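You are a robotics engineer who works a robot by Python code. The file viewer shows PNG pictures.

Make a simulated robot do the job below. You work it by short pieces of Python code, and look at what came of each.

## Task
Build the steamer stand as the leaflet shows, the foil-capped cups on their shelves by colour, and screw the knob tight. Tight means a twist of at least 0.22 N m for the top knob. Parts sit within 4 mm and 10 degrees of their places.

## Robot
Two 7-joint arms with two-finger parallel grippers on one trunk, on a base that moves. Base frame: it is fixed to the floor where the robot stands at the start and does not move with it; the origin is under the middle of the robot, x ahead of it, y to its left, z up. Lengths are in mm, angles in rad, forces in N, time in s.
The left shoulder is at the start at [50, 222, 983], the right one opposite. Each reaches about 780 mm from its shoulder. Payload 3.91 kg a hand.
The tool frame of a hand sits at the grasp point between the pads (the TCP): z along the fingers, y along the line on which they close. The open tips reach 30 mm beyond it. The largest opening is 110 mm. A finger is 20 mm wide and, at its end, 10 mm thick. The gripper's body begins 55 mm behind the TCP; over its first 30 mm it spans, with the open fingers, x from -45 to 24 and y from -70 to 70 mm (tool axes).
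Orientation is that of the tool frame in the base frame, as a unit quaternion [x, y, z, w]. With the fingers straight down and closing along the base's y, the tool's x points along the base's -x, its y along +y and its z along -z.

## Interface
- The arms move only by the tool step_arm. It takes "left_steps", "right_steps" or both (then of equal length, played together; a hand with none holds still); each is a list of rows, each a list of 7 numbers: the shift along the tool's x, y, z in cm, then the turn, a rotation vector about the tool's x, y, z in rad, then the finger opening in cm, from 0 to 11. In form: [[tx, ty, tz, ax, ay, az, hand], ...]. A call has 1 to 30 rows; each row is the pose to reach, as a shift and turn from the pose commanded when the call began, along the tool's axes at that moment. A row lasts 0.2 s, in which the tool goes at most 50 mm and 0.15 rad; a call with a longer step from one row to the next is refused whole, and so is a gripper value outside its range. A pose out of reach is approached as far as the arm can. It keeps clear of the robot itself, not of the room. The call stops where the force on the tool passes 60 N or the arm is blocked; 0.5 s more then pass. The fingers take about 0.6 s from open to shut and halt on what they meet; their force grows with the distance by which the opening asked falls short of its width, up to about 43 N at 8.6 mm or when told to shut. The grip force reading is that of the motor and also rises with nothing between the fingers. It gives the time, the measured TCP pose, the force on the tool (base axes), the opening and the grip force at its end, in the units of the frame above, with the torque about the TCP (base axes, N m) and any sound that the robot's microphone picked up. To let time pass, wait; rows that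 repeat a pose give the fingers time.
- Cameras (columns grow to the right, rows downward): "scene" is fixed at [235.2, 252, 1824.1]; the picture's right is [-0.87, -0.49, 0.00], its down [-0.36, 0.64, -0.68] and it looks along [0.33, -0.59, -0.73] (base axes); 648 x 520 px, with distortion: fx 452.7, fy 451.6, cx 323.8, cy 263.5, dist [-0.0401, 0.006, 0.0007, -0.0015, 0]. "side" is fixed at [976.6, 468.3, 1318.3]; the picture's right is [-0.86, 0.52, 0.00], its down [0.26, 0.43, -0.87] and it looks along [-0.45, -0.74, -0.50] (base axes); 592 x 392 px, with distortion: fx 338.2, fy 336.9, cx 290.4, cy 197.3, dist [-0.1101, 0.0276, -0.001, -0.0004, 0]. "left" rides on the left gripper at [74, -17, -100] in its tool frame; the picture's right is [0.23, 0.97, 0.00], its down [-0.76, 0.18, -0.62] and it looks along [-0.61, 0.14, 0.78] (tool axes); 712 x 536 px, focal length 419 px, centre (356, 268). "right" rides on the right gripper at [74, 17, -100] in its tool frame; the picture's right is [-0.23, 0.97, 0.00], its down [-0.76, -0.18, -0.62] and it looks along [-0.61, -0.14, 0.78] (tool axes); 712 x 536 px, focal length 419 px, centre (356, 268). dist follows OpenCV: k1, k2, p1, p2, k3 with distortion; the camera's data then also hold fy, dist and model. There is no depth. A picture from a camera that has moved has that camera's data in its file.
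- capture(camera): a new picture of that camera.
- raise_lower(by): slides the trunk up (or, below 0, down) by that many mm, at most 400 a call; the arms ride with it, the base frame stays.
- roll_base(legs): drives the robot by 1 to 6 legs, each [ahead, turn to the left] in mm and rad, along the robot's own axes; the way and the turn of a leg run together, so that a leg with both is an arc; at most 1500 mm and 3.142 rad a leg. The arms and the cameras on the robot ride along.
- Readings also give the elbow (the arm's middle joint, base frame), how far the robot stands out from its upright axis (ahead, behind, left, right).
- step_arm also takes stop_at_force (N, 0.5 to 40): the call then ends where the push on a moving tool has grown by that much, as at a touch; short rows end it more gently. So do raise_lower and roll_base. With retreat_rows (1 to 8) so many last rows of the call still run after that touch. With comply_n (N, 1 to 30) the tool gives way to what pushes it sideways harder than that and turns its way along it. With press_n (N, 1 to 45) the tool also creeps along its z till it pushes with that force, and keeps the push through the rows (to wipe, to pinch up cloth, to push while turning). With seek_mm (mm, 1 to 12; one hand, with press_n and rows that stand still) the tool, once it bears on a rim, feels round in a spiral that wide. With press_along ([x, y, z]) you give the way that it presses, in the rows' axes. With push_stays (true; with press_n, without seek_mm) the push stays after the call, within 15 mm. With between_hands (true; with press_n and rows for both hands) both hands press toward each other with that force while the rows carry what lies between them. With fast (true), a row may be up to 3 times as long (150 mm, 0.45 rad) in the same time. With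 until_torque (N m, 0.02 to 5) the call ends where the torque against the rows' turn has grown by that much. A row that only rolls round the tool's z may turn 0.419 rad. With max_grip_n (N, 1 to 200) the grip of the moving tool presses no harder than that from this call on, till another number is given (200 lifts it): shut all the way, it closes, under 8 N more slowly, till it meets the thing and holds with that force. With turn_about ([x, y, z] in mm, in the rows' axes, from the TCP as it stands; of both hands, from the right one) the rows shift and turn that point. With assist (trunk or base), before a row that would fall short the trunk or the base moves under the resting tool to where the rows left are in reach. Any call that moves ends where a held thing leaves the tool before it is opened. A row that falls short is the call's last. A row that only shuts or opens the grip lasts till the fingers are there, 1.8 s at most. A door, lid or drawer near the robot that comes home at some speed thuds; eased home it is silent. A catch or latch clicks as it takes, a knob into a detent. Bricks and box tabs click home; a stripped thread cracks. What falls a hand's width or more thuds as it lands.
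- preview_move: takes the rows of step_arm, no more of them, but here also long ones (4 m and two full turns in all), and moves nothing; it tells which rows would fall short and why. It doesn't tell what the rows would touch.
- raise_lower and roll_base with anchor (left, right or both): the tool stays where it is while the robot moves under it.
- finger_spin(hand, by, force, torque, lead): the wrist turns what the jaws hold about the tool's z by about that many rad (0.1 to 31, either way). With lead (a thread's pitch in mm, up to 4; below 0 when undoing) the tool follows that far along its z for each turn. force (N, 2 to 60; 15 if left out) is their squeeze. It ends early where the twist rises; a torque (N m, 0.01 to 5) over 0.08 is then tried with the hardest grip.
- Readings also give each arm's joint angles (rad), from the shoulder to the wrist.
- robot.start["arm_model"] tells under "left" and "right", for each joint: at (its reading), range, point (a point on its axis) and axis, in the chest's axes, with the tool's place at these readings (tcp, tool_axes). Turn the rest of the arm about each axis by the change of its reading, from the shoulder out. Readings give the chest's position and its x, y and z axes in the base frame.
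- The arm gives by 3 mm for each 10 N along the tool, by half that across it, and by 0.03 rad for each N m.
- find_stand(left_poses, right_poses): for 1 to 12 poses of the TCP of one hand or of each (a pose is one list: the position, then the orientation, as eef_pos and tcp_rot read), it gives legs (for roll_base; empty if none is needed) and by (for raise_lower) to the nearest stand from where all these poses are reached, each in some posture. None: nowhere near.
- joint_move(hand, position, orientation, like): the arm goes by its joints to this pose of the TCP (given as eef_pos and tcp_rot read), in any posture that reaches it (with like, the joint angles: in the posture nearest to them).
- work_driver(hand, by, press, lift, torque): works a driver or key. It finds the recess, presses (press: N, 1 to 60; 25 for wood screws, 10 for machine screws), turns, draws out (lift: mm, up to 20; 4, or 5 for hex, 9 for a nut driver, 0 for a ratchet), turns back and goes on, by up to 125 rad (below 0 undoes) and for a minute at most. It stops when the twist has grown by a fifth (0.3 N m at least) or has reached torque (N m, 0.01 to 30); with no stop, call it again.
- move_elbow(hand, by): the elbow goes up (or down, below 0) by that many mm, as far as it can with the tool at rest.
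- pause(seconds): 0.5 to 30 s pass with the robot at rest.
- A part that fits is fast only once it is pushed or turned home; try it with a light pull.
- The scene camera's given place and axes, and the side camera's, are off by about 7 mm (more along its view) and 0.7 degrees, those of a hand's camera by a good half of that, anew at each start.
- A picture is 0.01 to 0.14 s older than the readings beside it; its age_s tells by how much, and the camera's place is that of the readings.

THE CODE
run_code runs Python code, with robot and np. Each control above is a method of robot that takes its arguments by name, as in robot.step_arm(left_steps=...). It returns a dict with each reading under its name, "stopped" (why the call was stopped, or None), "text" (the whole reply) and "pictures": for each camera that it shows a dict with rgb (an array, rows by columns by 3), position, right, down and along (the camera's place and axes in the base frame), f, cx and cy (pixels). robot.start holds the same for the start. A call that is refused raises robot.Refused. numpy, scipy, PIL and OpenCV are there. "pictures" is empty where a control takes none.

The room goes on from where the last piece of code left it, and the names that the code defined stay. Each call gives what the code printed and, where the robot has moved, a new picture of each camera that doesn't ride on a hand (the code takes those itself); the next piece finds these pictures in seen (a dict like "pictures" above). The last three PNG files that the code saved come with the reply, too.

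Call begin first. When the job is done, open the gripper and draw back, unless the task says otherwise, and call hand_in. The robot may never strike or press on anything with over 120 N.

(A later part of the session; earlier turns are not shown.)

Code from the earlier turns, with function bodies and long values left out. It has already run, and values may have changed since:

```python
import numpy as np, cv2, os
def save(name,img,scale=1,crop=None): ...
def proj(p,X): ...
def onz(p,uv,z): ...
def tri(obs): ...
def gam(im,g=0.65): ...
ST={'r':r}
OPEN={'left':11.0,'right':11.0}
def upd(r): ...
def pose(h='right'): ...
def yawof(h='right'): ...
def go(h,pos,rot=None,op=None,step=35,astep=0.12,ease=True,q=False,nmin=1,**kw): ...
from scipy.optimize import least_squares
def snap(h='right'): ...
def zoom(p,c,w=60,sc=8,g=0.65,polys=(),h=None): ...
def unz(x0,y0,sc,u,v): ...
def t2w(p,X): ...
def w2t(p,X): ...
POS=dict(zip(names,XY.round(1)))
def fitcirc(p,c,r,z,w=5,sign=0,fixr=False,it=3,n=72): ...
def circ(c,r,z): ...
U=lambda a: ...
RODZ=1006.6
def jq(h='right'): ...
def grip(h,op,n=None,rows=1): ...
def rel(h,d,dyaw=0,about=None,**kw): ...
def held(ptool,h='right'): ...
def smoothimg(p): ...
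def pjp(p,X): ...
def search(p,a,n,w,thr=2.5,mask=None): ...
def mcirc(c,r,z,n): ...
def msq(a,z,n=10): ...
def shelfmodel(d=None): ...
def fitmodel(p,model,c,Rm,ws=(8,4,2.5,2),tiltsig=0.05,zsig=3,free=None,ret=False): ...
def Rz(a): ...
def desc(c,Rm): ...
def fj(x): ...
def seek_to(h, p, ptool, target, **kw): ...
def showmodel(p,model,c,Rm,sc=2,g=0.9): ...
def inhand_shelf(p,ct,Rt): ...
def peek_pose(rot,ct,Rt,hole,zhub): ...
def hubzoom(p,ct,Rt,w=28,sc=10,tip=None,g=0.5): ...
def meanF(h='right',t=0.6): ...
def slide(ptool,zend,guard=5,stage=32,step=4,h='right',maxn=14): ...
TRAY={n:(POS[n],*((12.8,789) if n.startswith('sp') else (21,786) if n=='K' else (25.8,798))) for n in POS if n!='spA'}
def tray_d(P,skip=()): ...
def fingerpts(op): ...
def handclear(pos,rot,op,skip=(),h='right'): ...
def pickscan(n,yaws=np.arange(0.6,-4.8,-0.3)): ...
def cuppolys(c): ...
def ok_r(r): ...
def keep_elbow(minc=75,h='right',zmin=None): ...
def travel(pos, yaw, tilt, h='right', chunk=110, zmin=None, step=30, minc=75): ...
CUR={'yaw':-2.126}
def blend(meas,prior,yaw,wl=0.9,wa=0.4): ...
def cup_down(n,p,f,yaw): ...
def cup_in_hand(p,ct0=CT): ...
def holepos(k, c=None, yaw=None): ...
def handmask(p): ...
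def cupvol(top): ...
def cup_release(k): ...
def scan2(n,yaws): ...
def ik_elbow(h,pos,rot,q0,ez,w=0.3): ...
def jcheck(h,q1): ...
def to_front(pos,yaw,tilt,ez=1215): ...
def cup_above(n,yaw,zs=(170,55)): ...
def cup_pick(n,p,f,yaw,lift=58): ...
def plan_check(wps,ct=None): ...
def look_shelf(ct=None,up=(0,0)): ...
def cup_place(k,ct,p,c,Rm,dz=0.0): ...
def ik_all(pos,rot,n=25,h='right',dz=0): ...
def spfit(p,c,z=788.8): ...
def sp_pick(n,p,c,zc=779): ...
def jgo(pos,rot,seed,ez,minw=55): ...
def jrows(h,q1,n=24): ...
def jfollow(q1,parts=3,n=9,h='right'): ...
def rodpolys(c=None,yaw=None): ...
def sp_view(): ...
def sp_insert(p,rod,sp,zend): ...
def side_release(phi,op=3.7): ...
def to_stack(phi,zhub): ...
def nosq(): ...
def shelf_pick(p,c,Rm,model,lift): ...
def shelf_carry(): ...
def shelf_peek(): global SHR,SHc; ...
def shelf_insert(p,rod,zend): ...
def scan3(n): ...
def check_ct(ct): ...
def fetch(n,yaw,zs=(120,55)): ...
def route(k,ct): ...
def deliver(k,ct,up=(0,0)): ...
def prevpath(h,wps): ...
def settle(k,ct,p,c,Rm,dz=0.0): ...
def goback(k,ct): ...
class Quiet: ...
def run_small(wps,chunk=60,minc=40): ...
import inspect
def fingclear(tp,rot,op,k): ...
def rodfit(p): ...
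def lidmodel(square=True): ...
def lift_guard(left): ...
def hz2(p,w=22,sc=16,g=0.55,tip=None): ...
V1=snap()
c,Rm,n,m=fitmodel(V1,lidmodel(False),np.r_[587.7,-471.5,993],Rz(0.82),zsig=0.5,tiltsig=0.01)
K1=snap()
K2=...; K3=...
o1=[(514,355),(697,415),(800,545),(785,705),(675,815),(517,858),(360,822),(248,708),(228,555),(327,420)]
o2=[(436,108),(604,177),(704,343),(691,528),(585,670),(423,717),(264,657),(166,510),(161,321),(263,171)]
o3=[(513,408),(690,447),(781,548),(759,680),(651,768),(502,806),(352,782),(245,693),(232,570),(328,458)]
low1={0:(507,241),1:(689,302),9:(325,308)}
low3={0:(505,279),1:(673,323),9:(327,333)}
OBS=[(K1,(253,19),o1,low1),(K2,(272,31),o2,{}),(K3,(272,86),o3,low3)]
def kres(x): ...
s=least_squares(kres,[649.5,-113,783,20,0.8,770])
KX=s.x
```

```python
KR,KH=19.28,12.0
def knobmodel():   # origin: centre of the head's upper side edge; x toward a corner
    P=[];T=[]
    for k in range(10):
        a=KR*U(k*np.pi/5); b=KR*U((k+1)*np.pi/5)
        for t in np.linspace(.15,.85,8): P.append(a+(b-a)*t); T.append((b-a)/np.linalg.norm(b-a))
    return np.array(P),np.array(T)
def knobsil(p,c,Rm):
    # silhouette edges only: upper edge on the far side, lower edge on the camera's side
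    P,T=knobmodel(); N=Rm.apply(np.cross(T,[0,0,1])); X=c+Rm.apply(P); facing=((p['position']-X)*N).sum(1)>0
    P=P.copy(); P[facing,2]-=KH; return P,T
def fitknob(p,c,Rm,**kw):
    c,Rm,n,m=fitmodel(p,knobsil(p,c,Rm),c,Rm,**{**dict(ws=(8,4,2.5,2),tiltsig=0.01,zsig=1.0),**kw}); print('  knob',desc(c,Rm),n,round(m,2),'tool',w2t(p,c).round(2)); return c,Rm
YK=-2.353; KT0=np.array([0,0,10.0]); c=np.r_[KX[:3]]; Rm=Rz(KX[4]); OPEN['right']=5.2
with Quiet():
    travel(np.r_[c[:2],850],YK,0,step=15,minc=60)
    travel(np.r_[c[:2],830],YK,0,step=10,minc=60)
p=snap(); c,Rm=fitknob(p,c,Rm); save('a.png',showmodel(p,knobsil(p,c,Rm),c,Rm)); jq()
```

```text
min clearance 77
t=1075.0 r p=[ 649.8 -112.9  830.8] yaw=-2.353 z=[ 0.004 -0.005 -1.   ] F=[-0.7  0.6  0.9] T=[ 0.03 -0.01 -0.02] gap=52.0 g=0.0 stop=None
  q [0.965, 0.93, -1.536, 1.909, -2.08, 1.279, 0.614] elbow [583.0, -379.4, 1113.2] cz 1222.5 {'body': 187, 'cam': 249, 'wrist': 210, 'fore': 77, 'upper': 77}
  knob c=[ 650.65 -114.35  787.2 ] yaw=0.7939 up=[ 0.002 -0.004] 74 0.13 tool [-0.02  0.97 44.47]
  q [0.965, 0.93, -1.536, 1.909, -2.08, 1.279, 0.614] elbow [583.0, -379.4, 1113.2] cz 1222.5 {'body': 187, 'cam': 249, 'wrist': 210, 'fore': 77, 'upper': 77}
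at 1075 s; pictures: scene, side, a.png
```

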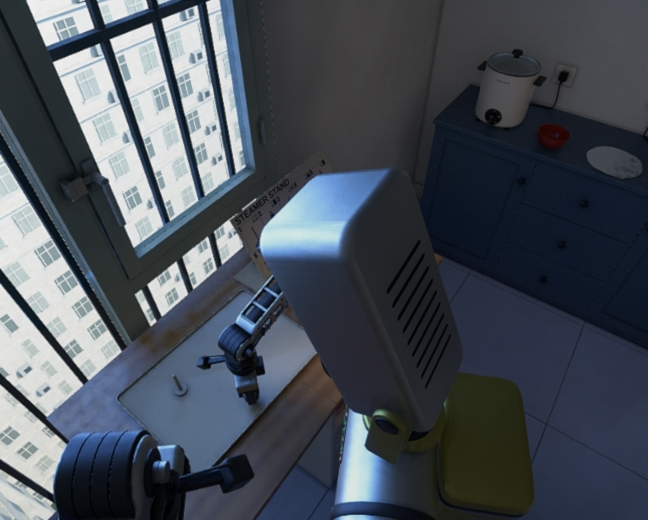

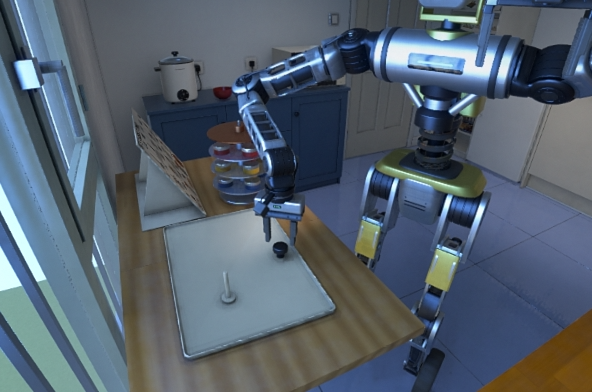

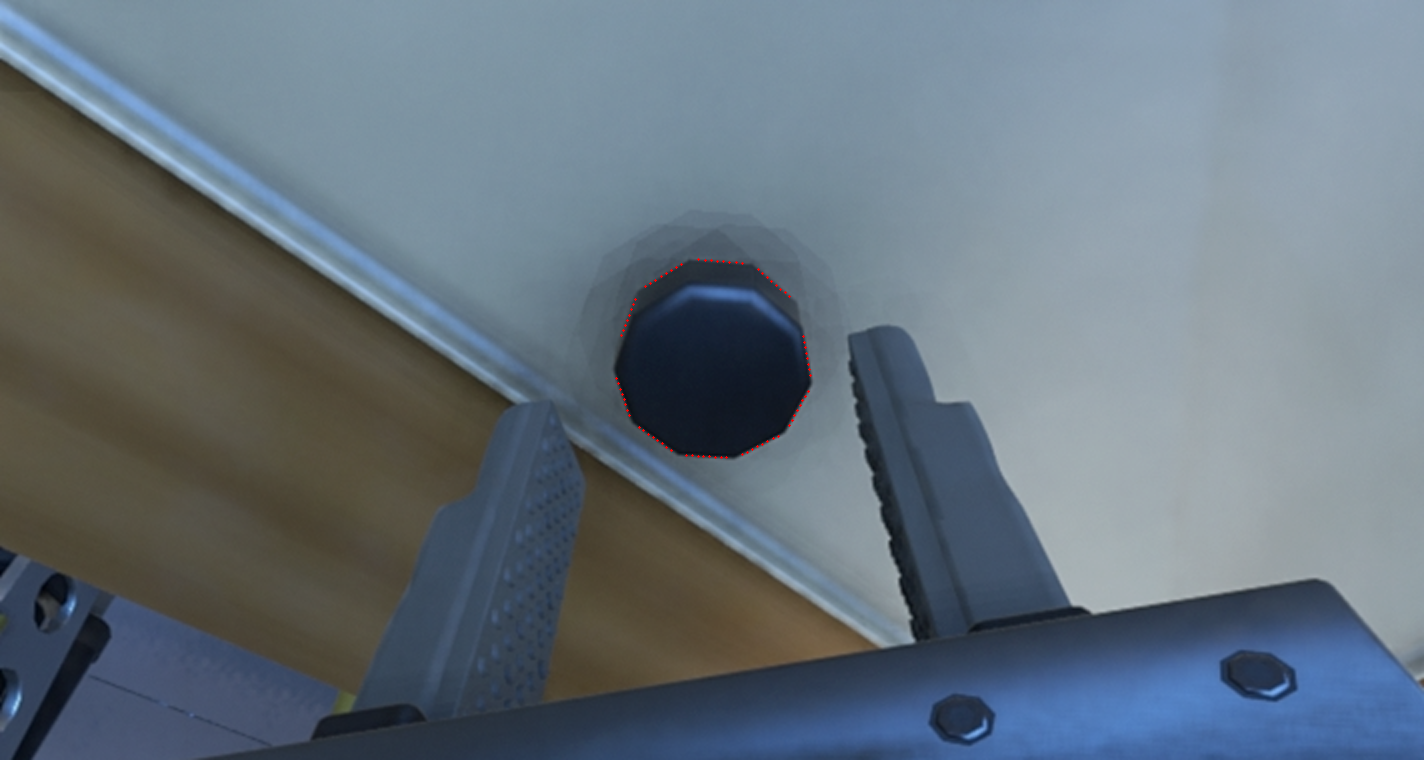

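```python
r=seek_to('right',p,KT0,c+[0,0,12],step=4,ease=False,stop_at_force=3,q=True); assert ok_r(r)
p=snap(); c,Rm=fitknob(p,c,Rm)
r=seek_to('right',p,KT0,c,step=2.5,ease=False,stop_at_force=3,q=True); assert ok_r(r); jq()
for i in range(3):
    p=snap(); c,Rm=fitknob(p,c,Rm); ct=w2t(p,c)
    if np.hypot(*ct[:2])<0.45: break
    rel('right',pose()[1].apply([0.8*ct[0],0.8*ct[1],0]),q=True)
r=grip('right',0,n=22,rows=2); assert 34<r['right_finger_gap']<39.5
p=snap(); c,Rm=fitknob(p,c,Rm); ct=w2t(p,c)
r=rel('right',[0,0,14],step=3,ease=False,stop_at_force=5,q=True); assert ok_r(r)
r=rel('right',[0,0,50],step=15,q=True); assert ok_r(r)
p=snap(); c,Rm=fitknob(p,t2w(p,ct),Rm,tiltsig=0.03); KT=w2t(p,c); KRt=p['rot'].inv()*Rm; print(meanF(),KRt.as_matrix()[:,2])
save('a.png',showmodel(p,knobsil(p,c,Rm),c,Rm)); TRAY.pop('K')
```

```text
knob c=[ 650.83 -114.34  785.57] yaw=0.7934 up=[-0.002 -0.   ] 74 0.15 tool [ 1.24 -0.92 22.91]
  q [0.909, 0.888, -1.557, 1.815, -2.128, 1.208, 0.595] elbow [587.0, -371.6, 1097.6] cz 1222.5 {'body': 186, 'cam': 249, 'wrist': 210, 'fore': 62, 'upper': 62}
  knob c=[ 649.95 -114.7   786.35] yaw=0.7911 up=[ 0.009 -0.008] 64 0.14 tool [-0.56 -0.11 10.09]
  knob c=[ 650.13 -114.7   786.32] yaw=0.7854 up=[ 0.014 -0.011] 68 0.13 tool [-0.48  0.03 10.04]
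  knob c=[ 650.12 -114.77  786.24] yaw=0.7845 up=[ 0.018 -0.013] 66 0.13 tool [-0.47  0.01 10.12]
t=1080.5 r p=[ 649.  -114.3  795.4] yaw=-2.356 z=[ 0.004 -0.005 -1.   ] F=[-0.3  0.  -0.1] T=[ 0.05 -0.02  0.  ] gap=38.5 g=20.8 stop=None
  knob c=[ 649.32 -114.72  785.83] yaw=0.7857 up=[ 0.02  -0.008] 51 0.13 tool [ 0.51  0.25 10.24]
  knob c=[ 650.34 -114.79  851.64] yaw=0.7837 up=[0.03 0.  ] 54 0.13 tool [1.08 0.35 9.78]
(array([-1.3, -0.3, -0.5]), array([-0.02, -0.05,  0.02])) [ 0.021  0.027 -0.999]
at 1084 s; pictures: scene, side, a.png
```

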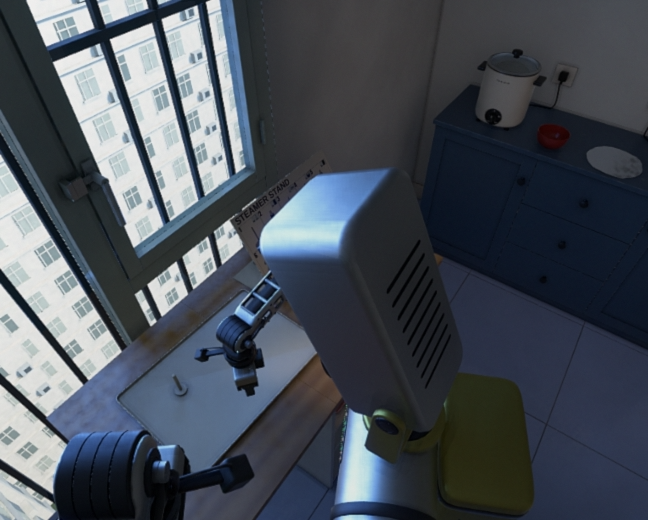

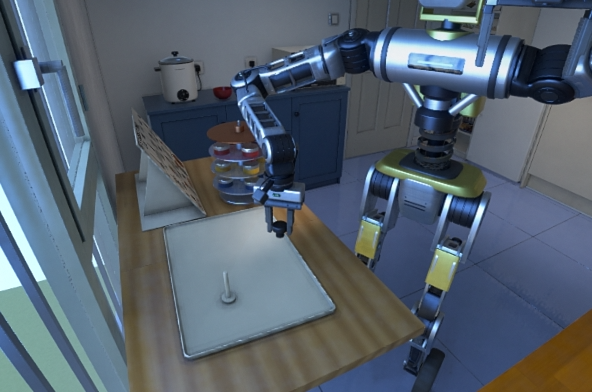

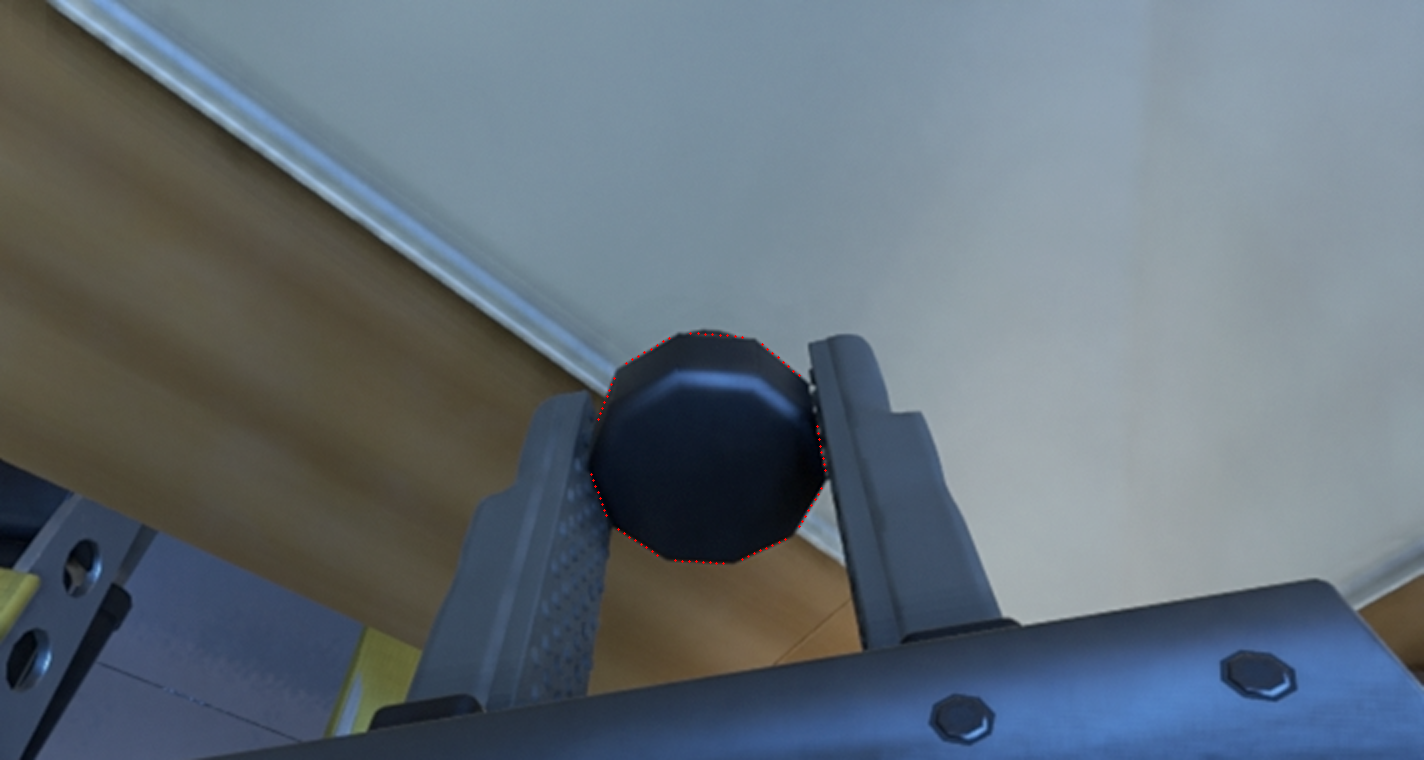

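```python
KT=np.array([0.6,0.2,10.0]); RODK=np.array([587.6,-471.7])
with Quiet():
    travel([655,-140,990],YK,0,step=22,minc=70)
    travel([660,-300,1085],YK,0,step=22)
    travel([610,-430,1090],YK,0,step=20)
    travel(np.r_[RODK+22*U(YK)[:2],1080],YK,0,step=15)
    travel(np.r_[RODK+22*U(YK)[:2],1066],YK,0,step=8)
    VA=snap()
    travel(np.r_[RODK+22*U(YK-1.57)[:2],1066],YK-1.57,0,step=8)
    VB=snap()
jq()
ims=[]
for p in (VA,VB):
    p['occ']=[np.vstack([circ(t2w(p,KT),20,z) for z in (t2w(p,KT)[2]+2,t2w(p,KT)[2]-12)]+[circ(t2w(p,KT),10.5,t2w(p,KT)[2]-33)])]
    c,Rm,n,m=fitmodel(p,lidmodel(False),np.r_[RODK,992.5],Rz(0.82),zsig=1.5,tiltsig=0.01); print(desc(c,Rm),n,round(m,2),'tcp',t2w(p,[0,0,0]))
    ims.append(zoom(p,proj(p,np.r_[RODK,1003])[0],45,8,g=0.8,polys=[(circ(c,3.05,RODZ),(255,0,0)),(circ(c,14.35,c[2]),(255,0,0))]))
save('a.png',np.hstack(ims)); save('b.png',gam(VB['rgb'],0.8))
```

```text
min clearance 113
t=1101.1 r p=[ 572.8 -456.6 1067.8] yaw=2.364 z=[-0.004 -0.    -1.   ] F=[ 0.6 -1.  -0.7] T=[ 0.   -0.01 -0.01] gap=38.5 g=20.6 stop=None
  q [1.309, 2.243, -1.33, 2.115, -1.414, 1.522, 1.016] elbow [288.7, -506.3, 1269.4] cz 1221.9 {'body': 115, 'cam': 143, 'wrist': 129, 'fore': 203, 'upper': 267}
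  q [1.309, 2.243, -1.33, 2.115, -1.414, 1.522, 1.016] elbow [288.7, -506.3, 1269.4] cz 1221.9 {'body': 115, 'cam': 143, 'wrist': 129, 'fore': 203, 'upper': 267}
c=[ 587.17 -471.85  993.3 ] yaw=0.8178 up=[ 0.003 -0.001] 59 0.16 tcp [ 573.686 -487.383 1066.088]
c=[ 588.3  -471.11  993.17] yaw=0.8180 up=[0.002 0.003] 71 0.14 tcp [ 572.379 -457.099 1067.881]
at 1101 s; pictures: scene, side, a.png, b.png
```

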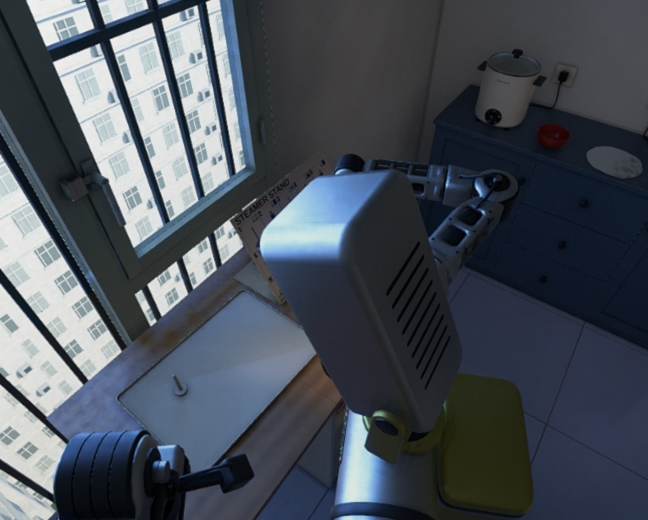

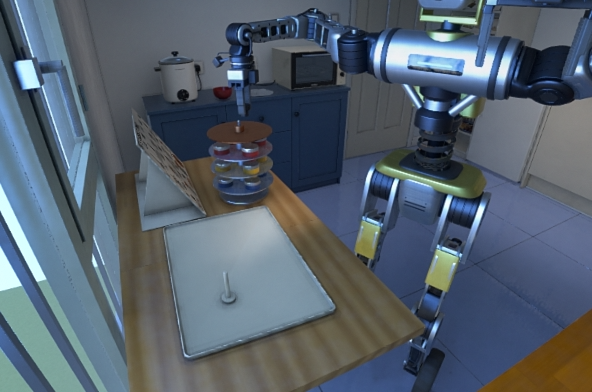

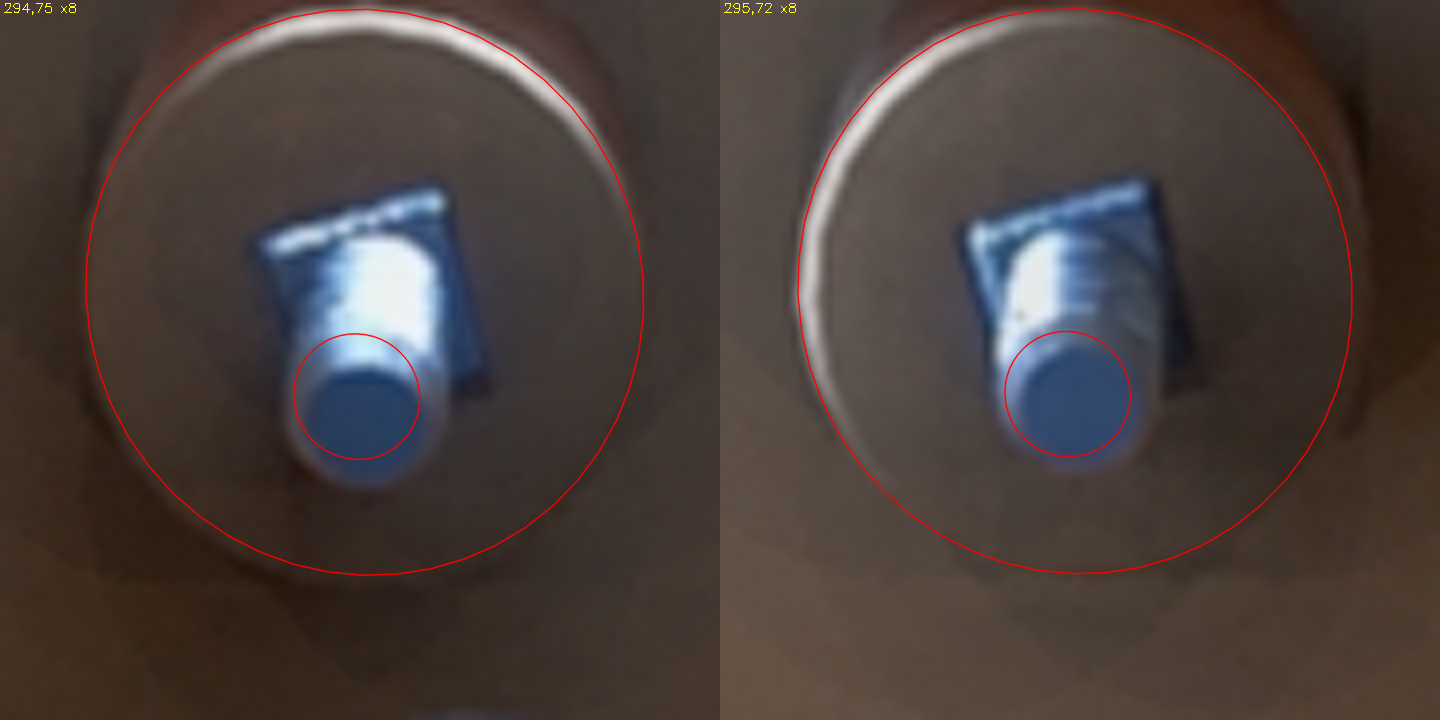

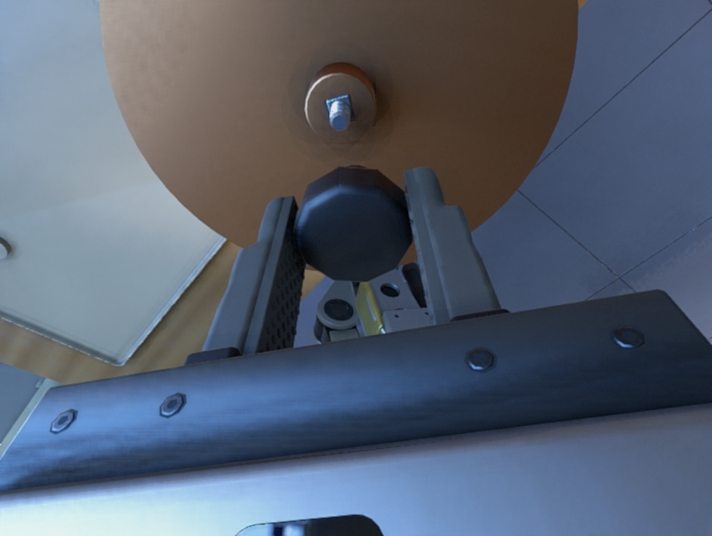

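```python
tipA=unz(294,75,8,364,423); tipB=unz(295,72,8,360,406)
try: print(tri([(VA,tipA),(VB,tipB)]))
except Exception as e: print(e)
def lidfit(p,knob=None):
    k=t2w(p,KT) if knob is None else knob
    p['occ']=[np.vstack([circ(k,20.5,z) for z in (k[2]+2,k[2]-12)]+[circ(k,11,k[2]-33)])]
    c,Rm,n,m=fitmodel(p,lidmodel(False),np.r_[RODK,993],Rz(0.82),zsig=1.5,tiltsig=0.01); print('  lid',desc(c,Rm),n,round(m,2),'knob',k.round(2),'off',(k-c)[:2].round(2)); p['occ']=[]
    return c,Rm
with Quiet():
    travel(np.r_[RODK,1064],-3.9,0,step=8)
lidfit(snap())
with Quiet():
    travel(np.r_[RODK,1064],-2.35,0,step=8)
p=snap(); c,Rm=lidfit(p); save('a.png',showmodel(p,lidmodel(False),c,Rm))
```

```text
(array([ 587.915, -472.21 , 1010.93 ]), [0.2, 0.2])

min clearance 108
t=1102.2 r p=[ 585.2 -472.4 1060.1] yaw=2.377 z=[-0.006  0.002 -1.   ] F=[ 0.1 -0.4 -0.8] T=[ 0.01 -0.02  0.01] gap=38.5 g=20.8 stop=None
  q [1.297, 2.199, -1.344, 2.03, -1.422, 1.51, 0.962] elbow [300.6, -509.0, 1267.3] cz 1221.9 {'body': 108, 'cam': 143, 'wrist': 121, 'fore': 195, 'upper': 263}
  lid c=[ 587.11 -472.27  993.2 ] yaw=0.6620 up=[0.004 0.002] 84 0.15 knob [ 585.29 -473.43 1052.19] off [-1.83 -1.16]

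min clearance 112
t=1106.6 r p=[ 587.4 -471.1 1064.7] yaw=-2.342 z=[ 0.005 -0.002 -1.   ] F=[-0.3  0.1 -0.9] T=[0.01 0.01 0.01] gap=38.5 g=21.1 stop=None
  q [1.386, 2.189, -1.368, 2.035, -1.456, 1.564, -0.59] elbow [299.1, -510.5, 1253.5] cz 1219.6 {'body': 112, 'cam': 147, 'wrist': 125, 'fore': 199, 'upper': 257}
  lid c=[ 587.64 -471.62  992.99] yaw=0.8280 up=[ 0.006 -0.003] 78 0.1 knob [ 588.34 -471.18 1054.73] off [0.69 0.44]
at 1107 s; pictures: scene, side, a.png
```

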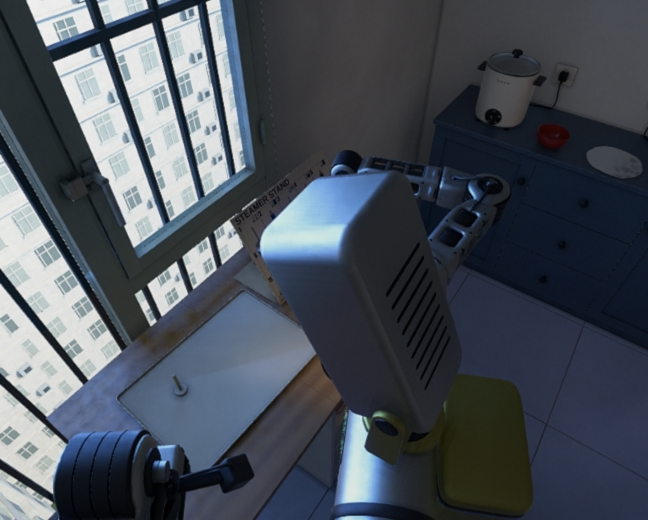

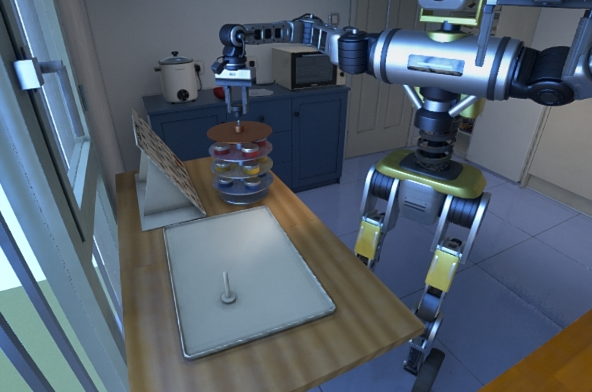

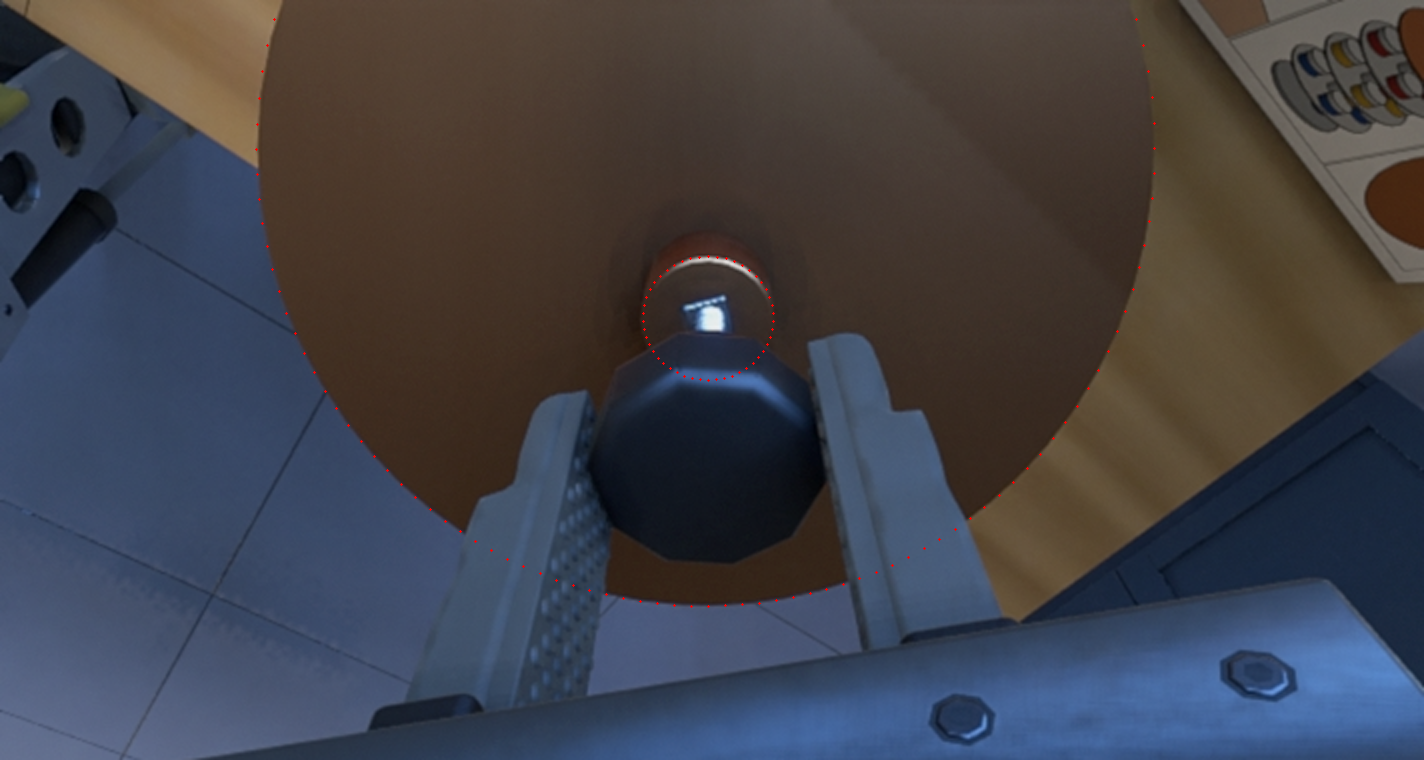

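```python
rel('right',[-0.6,-0.6,-7],step=2,ease=False,stop_at_force=3,q=True)
p=snap(); c,Rm=lidfit(p); off=(t2w(p,KT)-c)[:2]+[0,0.25]
if np.hypot(*off)>0.4: rel('right',np.r_[-0.8*off,0],q=True)
r=rel('right',[0,0,-20],step=0.8,ease=False,stop_at_force=3,q=True); print(r['stopped'],'bottom at',held(KT)[2]-33,meanF())
p=snap(); c,Rm=lidfit(p); fitknob(p,t2w(p,KT),Rz(0.785)); save('a.png',zoom(p,(356,200),130,3,g=0.7))
```

```text
lid c=[ 586.51 -472.18  993.21] yaw=0.8077 up=[ 0.006 -0.004] 80 0.12 knob [ 587.38 -471.38 1048.05] off [0.87 0.79]
t=1111.9 r p=[ 586.4 -472.9 1044.6] yaw=-2.342 z=[ 0.005 -0.002 -1.   ] F=[ 1.4  0.8 -0.2] T=[0.01 0.   0.02] gap=38.5 g=21.0 stop=stopped in row 16 (right hand): the force on the tool changed by as much as was asked; the commanded pose now lies on the row's line, as far along as the tool got
   > stopped in row 16 (right hand): the force on the tool changed by as much as was asked; the commanded pose now lies on the row's line, as far along as the tool got
stopped in row 16 (right hand): the force on the tool changed by as much as was asked; the commanded pose now lies on the row's line, as far along as the tool got bottom at 1001.6024858689236 (array([1.3, 0.3, 0.1]), array([0.02, 0.01, 0.02]))
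  lid c=[ 586.41 -472.79  993.3 ] yaw=0.7457 up=[-0.007 -0.007] 74 0.13 knob [ 586.94 -473.43 1035.43] off [ 0.52 -0.64]
  knob c=[ 587.4  -472.68 1036.21] yaw=0.8053 up=[-0.001  0.009] 53 0.2 tool [1.47 0.01 9.22]
at 1113 s; pictures: scene, side, a.png
```

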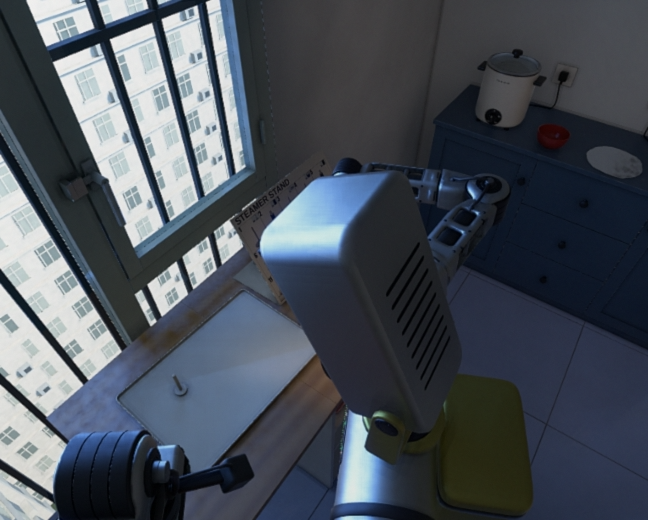

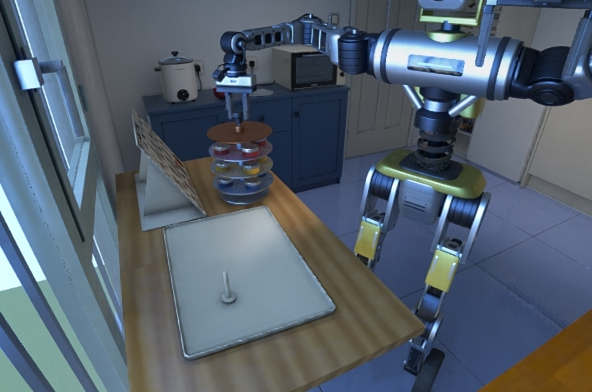

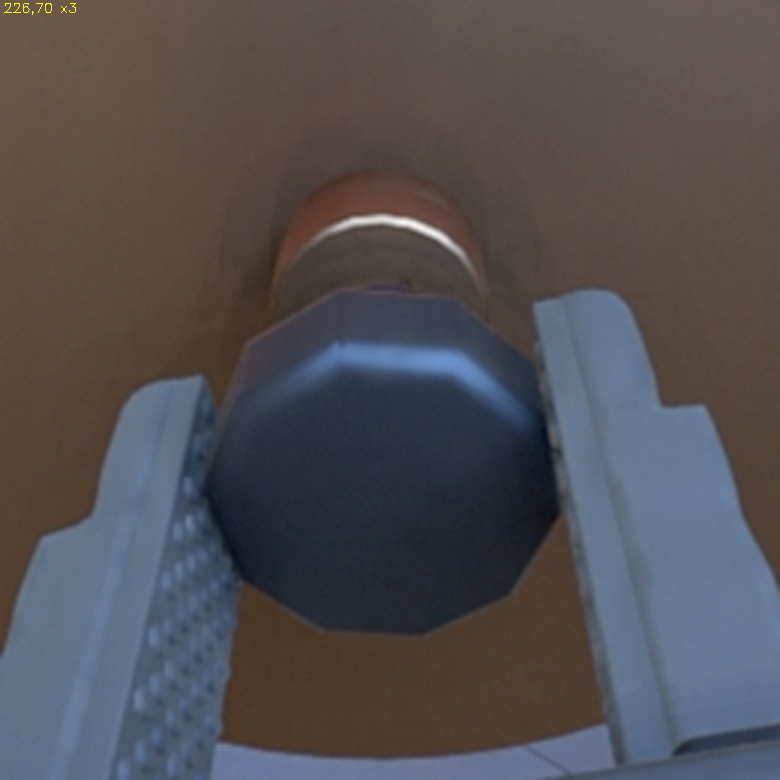

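```python
rel('right',[0.7,0.3,0],q=True); print(meanF())
r=rel('right',[0,0,-8],step=0.6,ease=False,stop_at_force=4,q=True); print(r['stopped'],'bottom at',held(KT)[2]-33,meanF())
print(r['text'])
p=snap(); c,Rm=lidfit(p); fitknob(p,t2w(p,KT),Rz(0.785))
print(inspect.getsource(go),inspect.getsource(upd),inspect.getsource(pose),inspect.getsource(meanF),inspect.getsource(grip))
```

```text
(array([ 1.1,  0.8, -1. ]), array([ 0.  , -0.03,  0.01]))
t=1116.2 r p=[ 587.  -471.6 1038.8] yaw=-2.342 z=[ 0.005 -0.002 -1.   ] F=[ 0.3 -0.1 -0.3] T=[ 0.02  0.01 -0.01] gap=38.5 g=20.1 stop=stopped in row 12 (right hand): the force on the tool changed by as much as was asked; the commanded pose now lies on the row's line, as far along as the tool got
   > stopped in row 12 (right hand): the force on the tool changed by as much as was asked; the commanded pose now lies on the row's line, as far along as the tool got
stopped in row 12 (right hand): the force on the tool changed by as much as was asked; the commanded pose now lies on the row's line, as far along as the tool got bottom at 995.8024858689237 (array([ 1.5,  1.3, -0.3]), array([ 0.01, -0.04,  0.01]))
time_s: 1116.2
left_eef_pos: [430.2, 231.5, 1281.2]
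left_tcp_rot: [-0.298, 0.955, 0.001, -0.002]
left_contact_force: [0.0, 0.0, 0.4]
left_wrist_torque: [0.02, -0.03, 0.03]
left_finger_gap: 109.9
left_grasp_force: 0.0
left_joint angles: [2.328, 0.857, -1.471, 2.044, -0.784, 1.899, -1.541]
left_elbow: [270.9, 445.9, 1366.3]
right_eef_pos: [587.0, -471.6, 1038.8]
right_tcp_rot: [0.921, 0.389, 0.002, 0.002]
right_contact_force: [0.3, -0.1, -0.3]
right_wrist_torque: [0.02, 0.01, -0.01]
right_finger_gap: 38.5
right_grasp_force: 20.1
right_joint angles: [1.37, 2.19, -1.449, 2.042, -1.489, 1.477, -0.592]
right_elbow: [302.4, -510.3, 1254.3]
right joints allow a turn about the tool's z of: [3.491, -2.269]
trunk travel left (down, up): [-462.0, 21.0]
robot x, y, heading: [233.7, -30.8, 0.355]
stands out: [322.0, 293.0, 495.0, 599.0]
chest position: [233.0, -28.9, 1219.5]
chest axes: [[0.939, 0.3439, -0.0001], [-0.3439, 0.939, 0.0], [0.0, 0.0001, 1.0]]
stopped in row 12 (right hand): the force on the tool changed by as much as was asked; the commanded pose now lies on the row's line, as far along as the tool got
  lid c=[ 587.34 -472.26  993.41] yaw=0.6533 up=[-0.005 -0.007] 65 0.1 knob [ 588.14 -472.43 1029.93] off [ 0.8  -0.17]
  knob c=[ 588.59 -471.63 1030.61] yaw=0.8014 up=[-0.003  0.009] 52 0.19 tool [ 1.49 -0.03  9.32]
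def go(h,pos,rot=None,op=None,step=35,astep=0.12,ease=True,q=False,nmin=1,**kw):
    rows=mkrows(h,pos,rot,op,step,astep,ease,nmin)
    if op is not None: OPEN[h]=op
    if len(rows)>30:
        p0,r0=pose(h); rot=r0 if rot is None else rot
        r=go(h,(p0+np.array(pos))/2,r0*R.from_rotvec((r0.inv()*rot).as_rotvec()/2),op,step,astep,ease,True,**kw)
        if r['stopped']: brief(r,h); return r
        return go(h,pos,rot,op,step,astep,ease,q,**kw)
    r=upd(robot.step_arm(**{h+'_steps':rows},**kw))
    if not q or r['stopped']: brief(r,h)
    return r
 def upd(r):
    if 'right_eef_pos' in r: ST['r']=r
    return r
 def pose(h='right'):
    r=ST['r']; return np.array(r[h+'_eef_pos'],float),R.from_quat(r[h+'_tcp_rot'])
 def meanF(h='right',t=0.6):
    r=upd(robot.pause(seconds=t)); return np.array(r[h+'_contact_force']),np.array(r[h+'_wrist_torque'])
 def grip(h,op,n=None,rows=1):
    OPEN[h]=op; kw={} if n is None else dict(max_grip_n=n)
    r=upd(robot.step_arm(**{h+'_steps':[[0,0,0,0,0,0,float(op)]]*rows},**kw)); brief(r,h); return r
at 1117 s; pictures: scene, side
```

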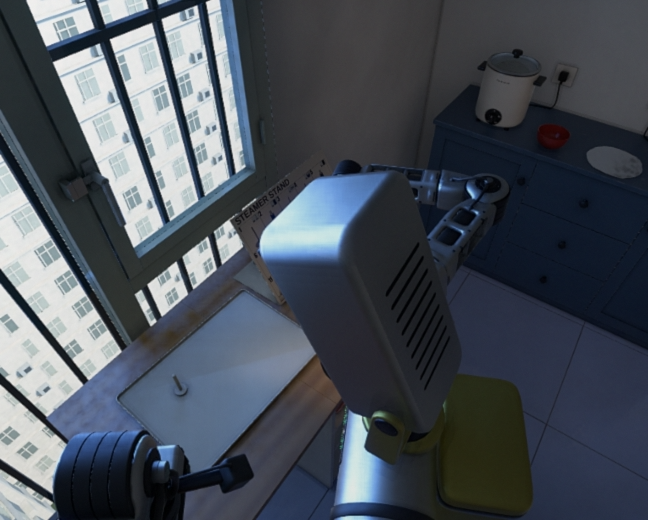

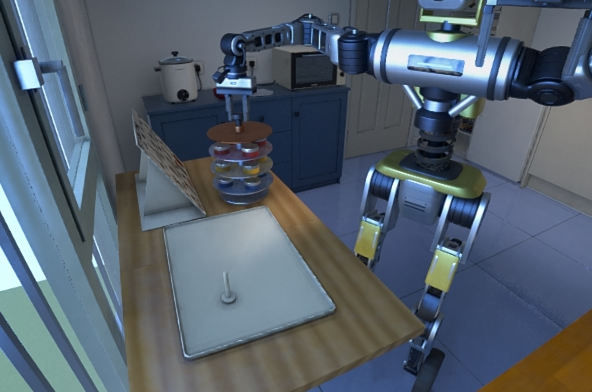

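```python
rel('right',[0.6,0.6,0],q=True); print(meanF(t=1.0))
r=rel('right',[0,0,-4],step=0.5,ease=False,stop_at_force=5,q=True); print(bool(r['stopped']),'bottom at',held(KT)[2]-33,meanF(t=1.0))
p=snap(); c,Rm=lidfit(p); k,KRm=fitknob(p,t2w(p,KT),Rz(0.785)); print('knob above hub',k[2]-33-c[2])
save('a.png',zoom(p,(356,200),130,3,g=0.7))
s=robot.capture(camera='side')['pictures']['side']; save('b.png',gam(s['rgb'],0.7),6,(190,80,290,210))
```

```text
(array([2.2, 1.8, 0.6]), array([ 0.02, -0.04,  0.03]))
t=1119.5 r p=[ 587.  -471.6 1038.8] yaw=-2.342 z=[ 0.004 -0.005 -1.   ] F=[ 0.  -0.6  1. ] T=[0.02 0.   0.01] gap=38.5 g=20.5 stop=stopped in row 4 (right hand): the force on the tool changed by as much as was asked; the commanded pose now lies on the row's line, as far along as the tool got
   > stopped in row 4 (right hand): the force on the tool changed by as much as was asked; the commanded pose now lies on the row's line, as far along as the tool got
True bottom at 995.8011660990903 (array([ 0.2, -0.5, -0.5]), array([-0.02,  0.01,  0.  ]))
  lid c=[ 587.32 -472.26  993.32] yaw=0.8312 up=[-0.006 -0.008] 68 0.14 knob [ 588.17 -472.35 1029.95] off [ 0.85 -0.08]
  knob c=[ 588.64 -471.56 1030.65] yaw=0.8054 up=[-0.002  0.01 ] 53 0.18 tool [ 1.5  -0.01  9.31]
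knob above hub 4.3309639927089165
at 1120 s; pictures: scene, side, a.png, b.png
```

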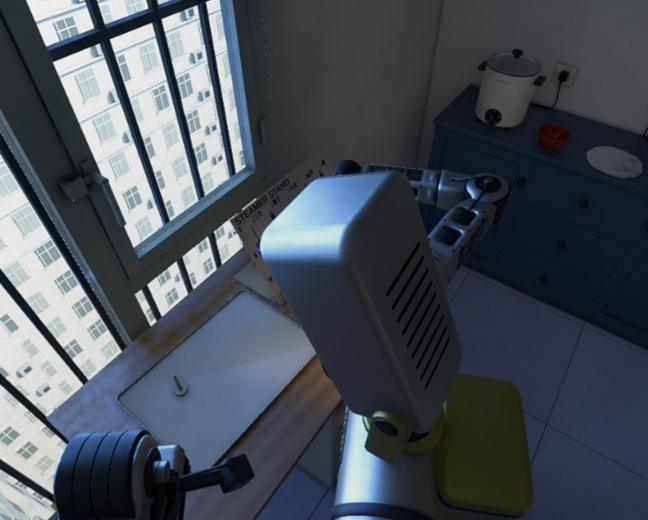

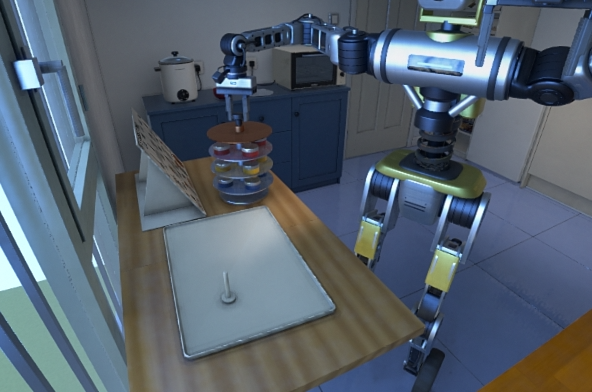

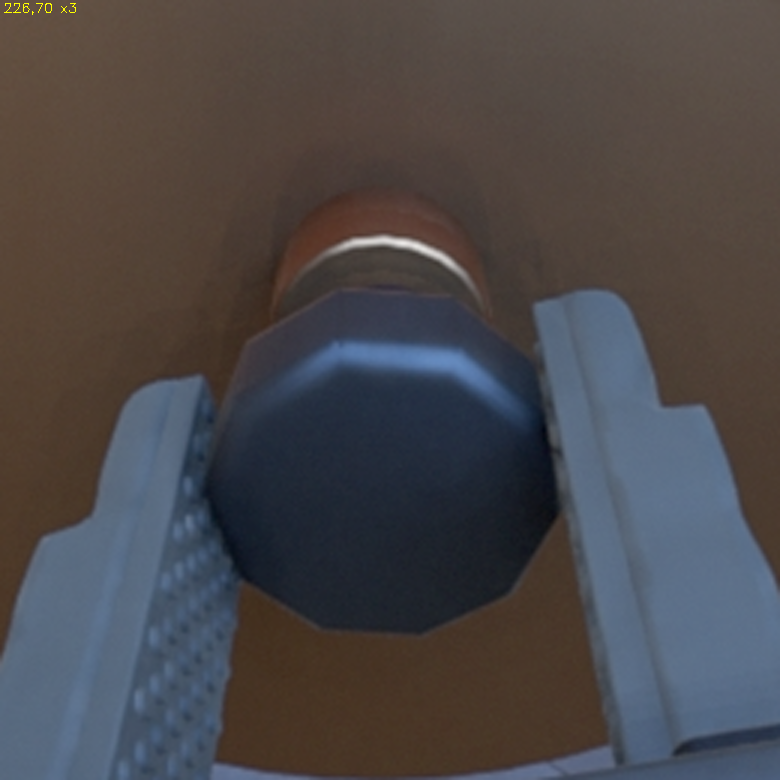

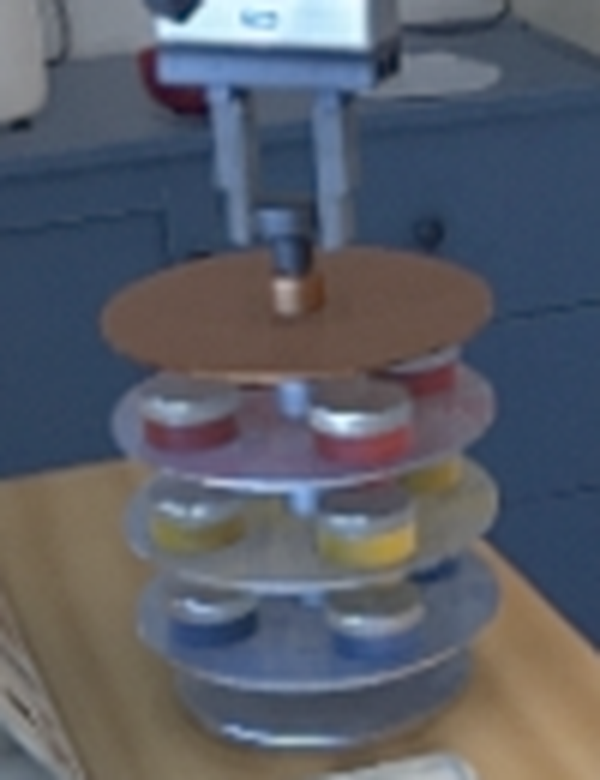

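```python
def turn(a,n=None,**kw):
    n=n or int(np.ceil(abs(a)/0.12))
    rows=[[0,0,0,0,0,a*(i+1)/n,0.0] for i in range(n)]
    r=upd(robot.step_arm(right_steps=rows,**kw))
    extra=[l for l in r['text'].split('\n') if not l.startswith(('left_','right_','time_s','trunk','robot x','stands','chest'))]
    F,T=meanF(); print(f"turn {a}: tcp {pose()[0]} q7 {ST['r']['right_joint angles'][6]} F {F} T {T} gap {ST['r']['right_finger_gap']}",extra)
    return r,F,T
r,F,T=turn(0.8,press_n=4,until_torque=0.12,turn_about=[0.4,0,0])
p=snap(); c,Rm=lidfit(p)
```

```text
turn 0.8: tcp [ 587.  -471.3 1038.6] q7 0.208 F [-1.6  2.4  2. ] T [ 0.01  0.02 -0.01] gap 38.5 ["right joints allow a turn about the tool's z of: [2.793, -3.142]"]
  lid c=[ 587.09 -472.    993.59] yaw=0.9756 up=[-0.009 -0.006] 64 0.12 knob [ 587.53 -472.24 1029.57] off [ 0.44 -0.25]
at 1123 s; pictures: scene, side
```

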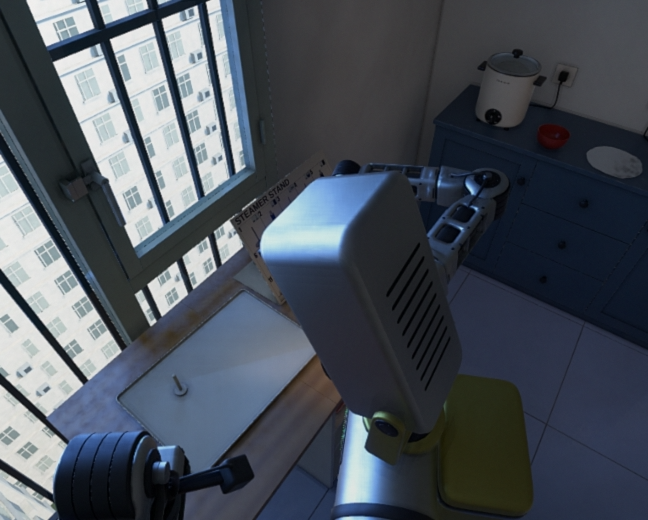

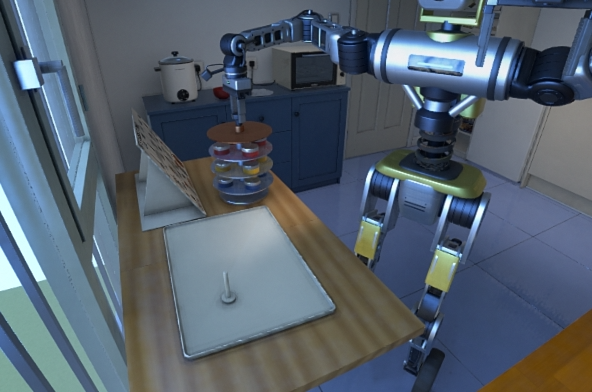

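```python
def relieve(F,thr=1.3,k=0.18):
    if np.hypot(*F[:2])>thr: rel('right',np.r_[np.clip(F[:2]*k,-0.8,0.8),0],q=True)
for i in range(3):
    relieve(F)
    r,F,T=turn(0.8,press_n=4,until_torque=0.12,turn_about=[0.4,0,0])
    if r['stopped'] or np.hypot(*F[:2])>5.5: break
p=snap(); c,Rm=lidfit(p); save('a.png',zoom(p,(356,200),130,3,g=0.7))
```

```text
turn 0.8: tcp [ 586.5 -471.3 1037.7] q7 1.005 F [1.5 0.9 2.7] T [-0.16  0.18  0.04] gap 38.5 ["right joints allow a turn about the tool's z of: [1.92, -4.014]"]
turn 0.8: tcp [ 586.9 -471.1 1037.5] q7 1.801 F [ 0.4 -2.5  3.3] T [-0.07  0.19  0.02] gap 38.5 ["right joints allow a turn about the tool's z of: [1.222, -4.712]"]
turn 0.8: tcp [ 587.5 -471.8 1038.6] q7 2.587 F [ 0.5 -3.4  4.2] T [-0.01  0.08  0.03] gap 38.5 ["right joints allow a turn about the tool's z of: [0.349, -5.585]"]
  lid c=[ 587.24 -471.7   993.02] yaw=0.8174 up=[-0.001  0.007] 64 0.13 knob [ 586.84 -472.16 1029.38] off [-0.4  -0.46]
at 1131 s; pictures: scene, side, a.png
```

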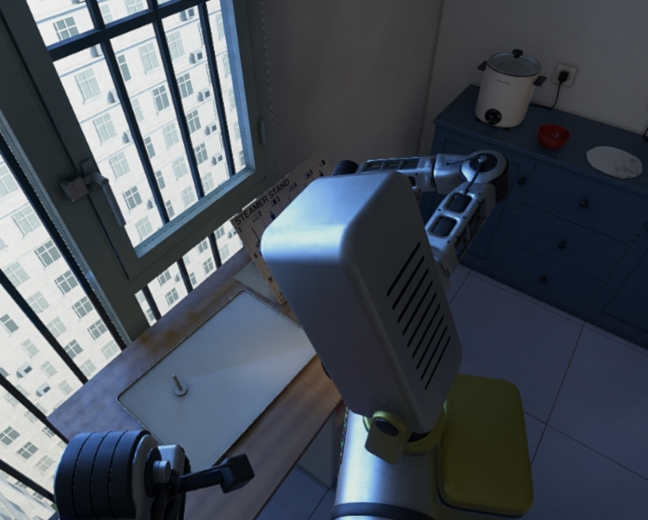

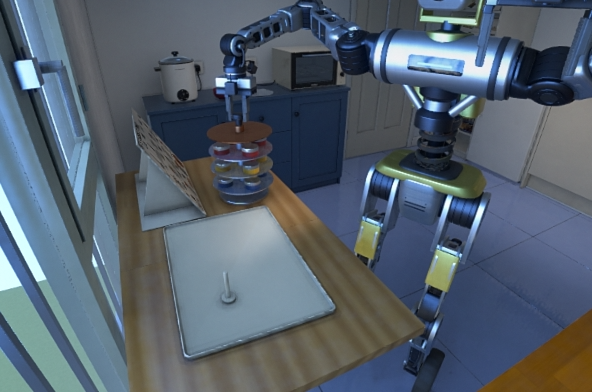

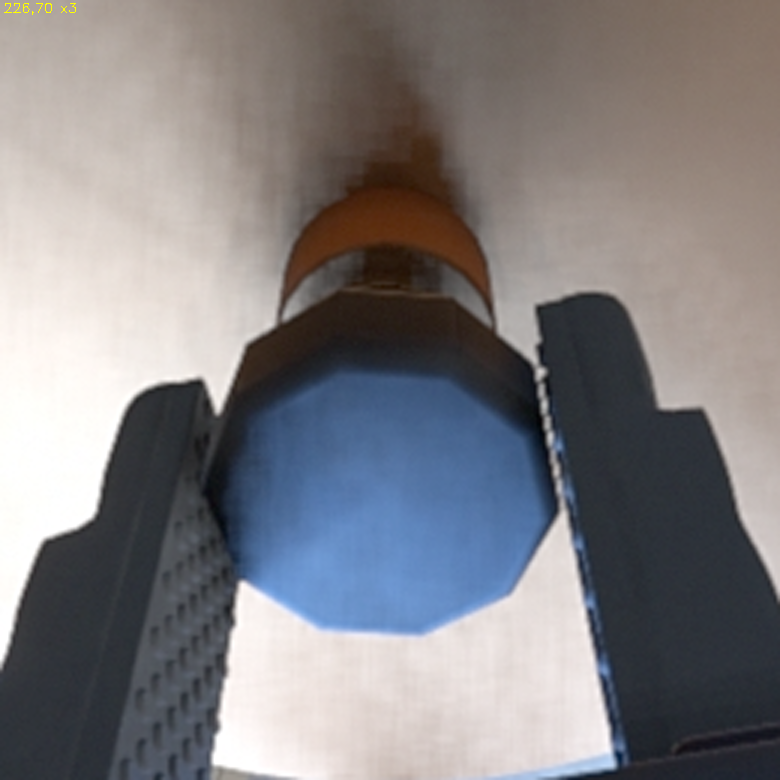

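```python
relieve(F); print(meanF())
r=rel('right',[0,0,3.0],step=0.5,ease=False,stop_at_force=7,q=True); print(bool(r['stopped']),pose()[0],meanF())
```

```text
(array([-0.1, -0.9,  2.2]), array([ 0.01,  0.03, -0.02]))
False [ 587.5 -471.9 1038.6] (array([ 0.5,  0.1, -2.9]), array([ 0.03,  0.  , -0.02]))
at 1134 s; pictures: scene, side
```

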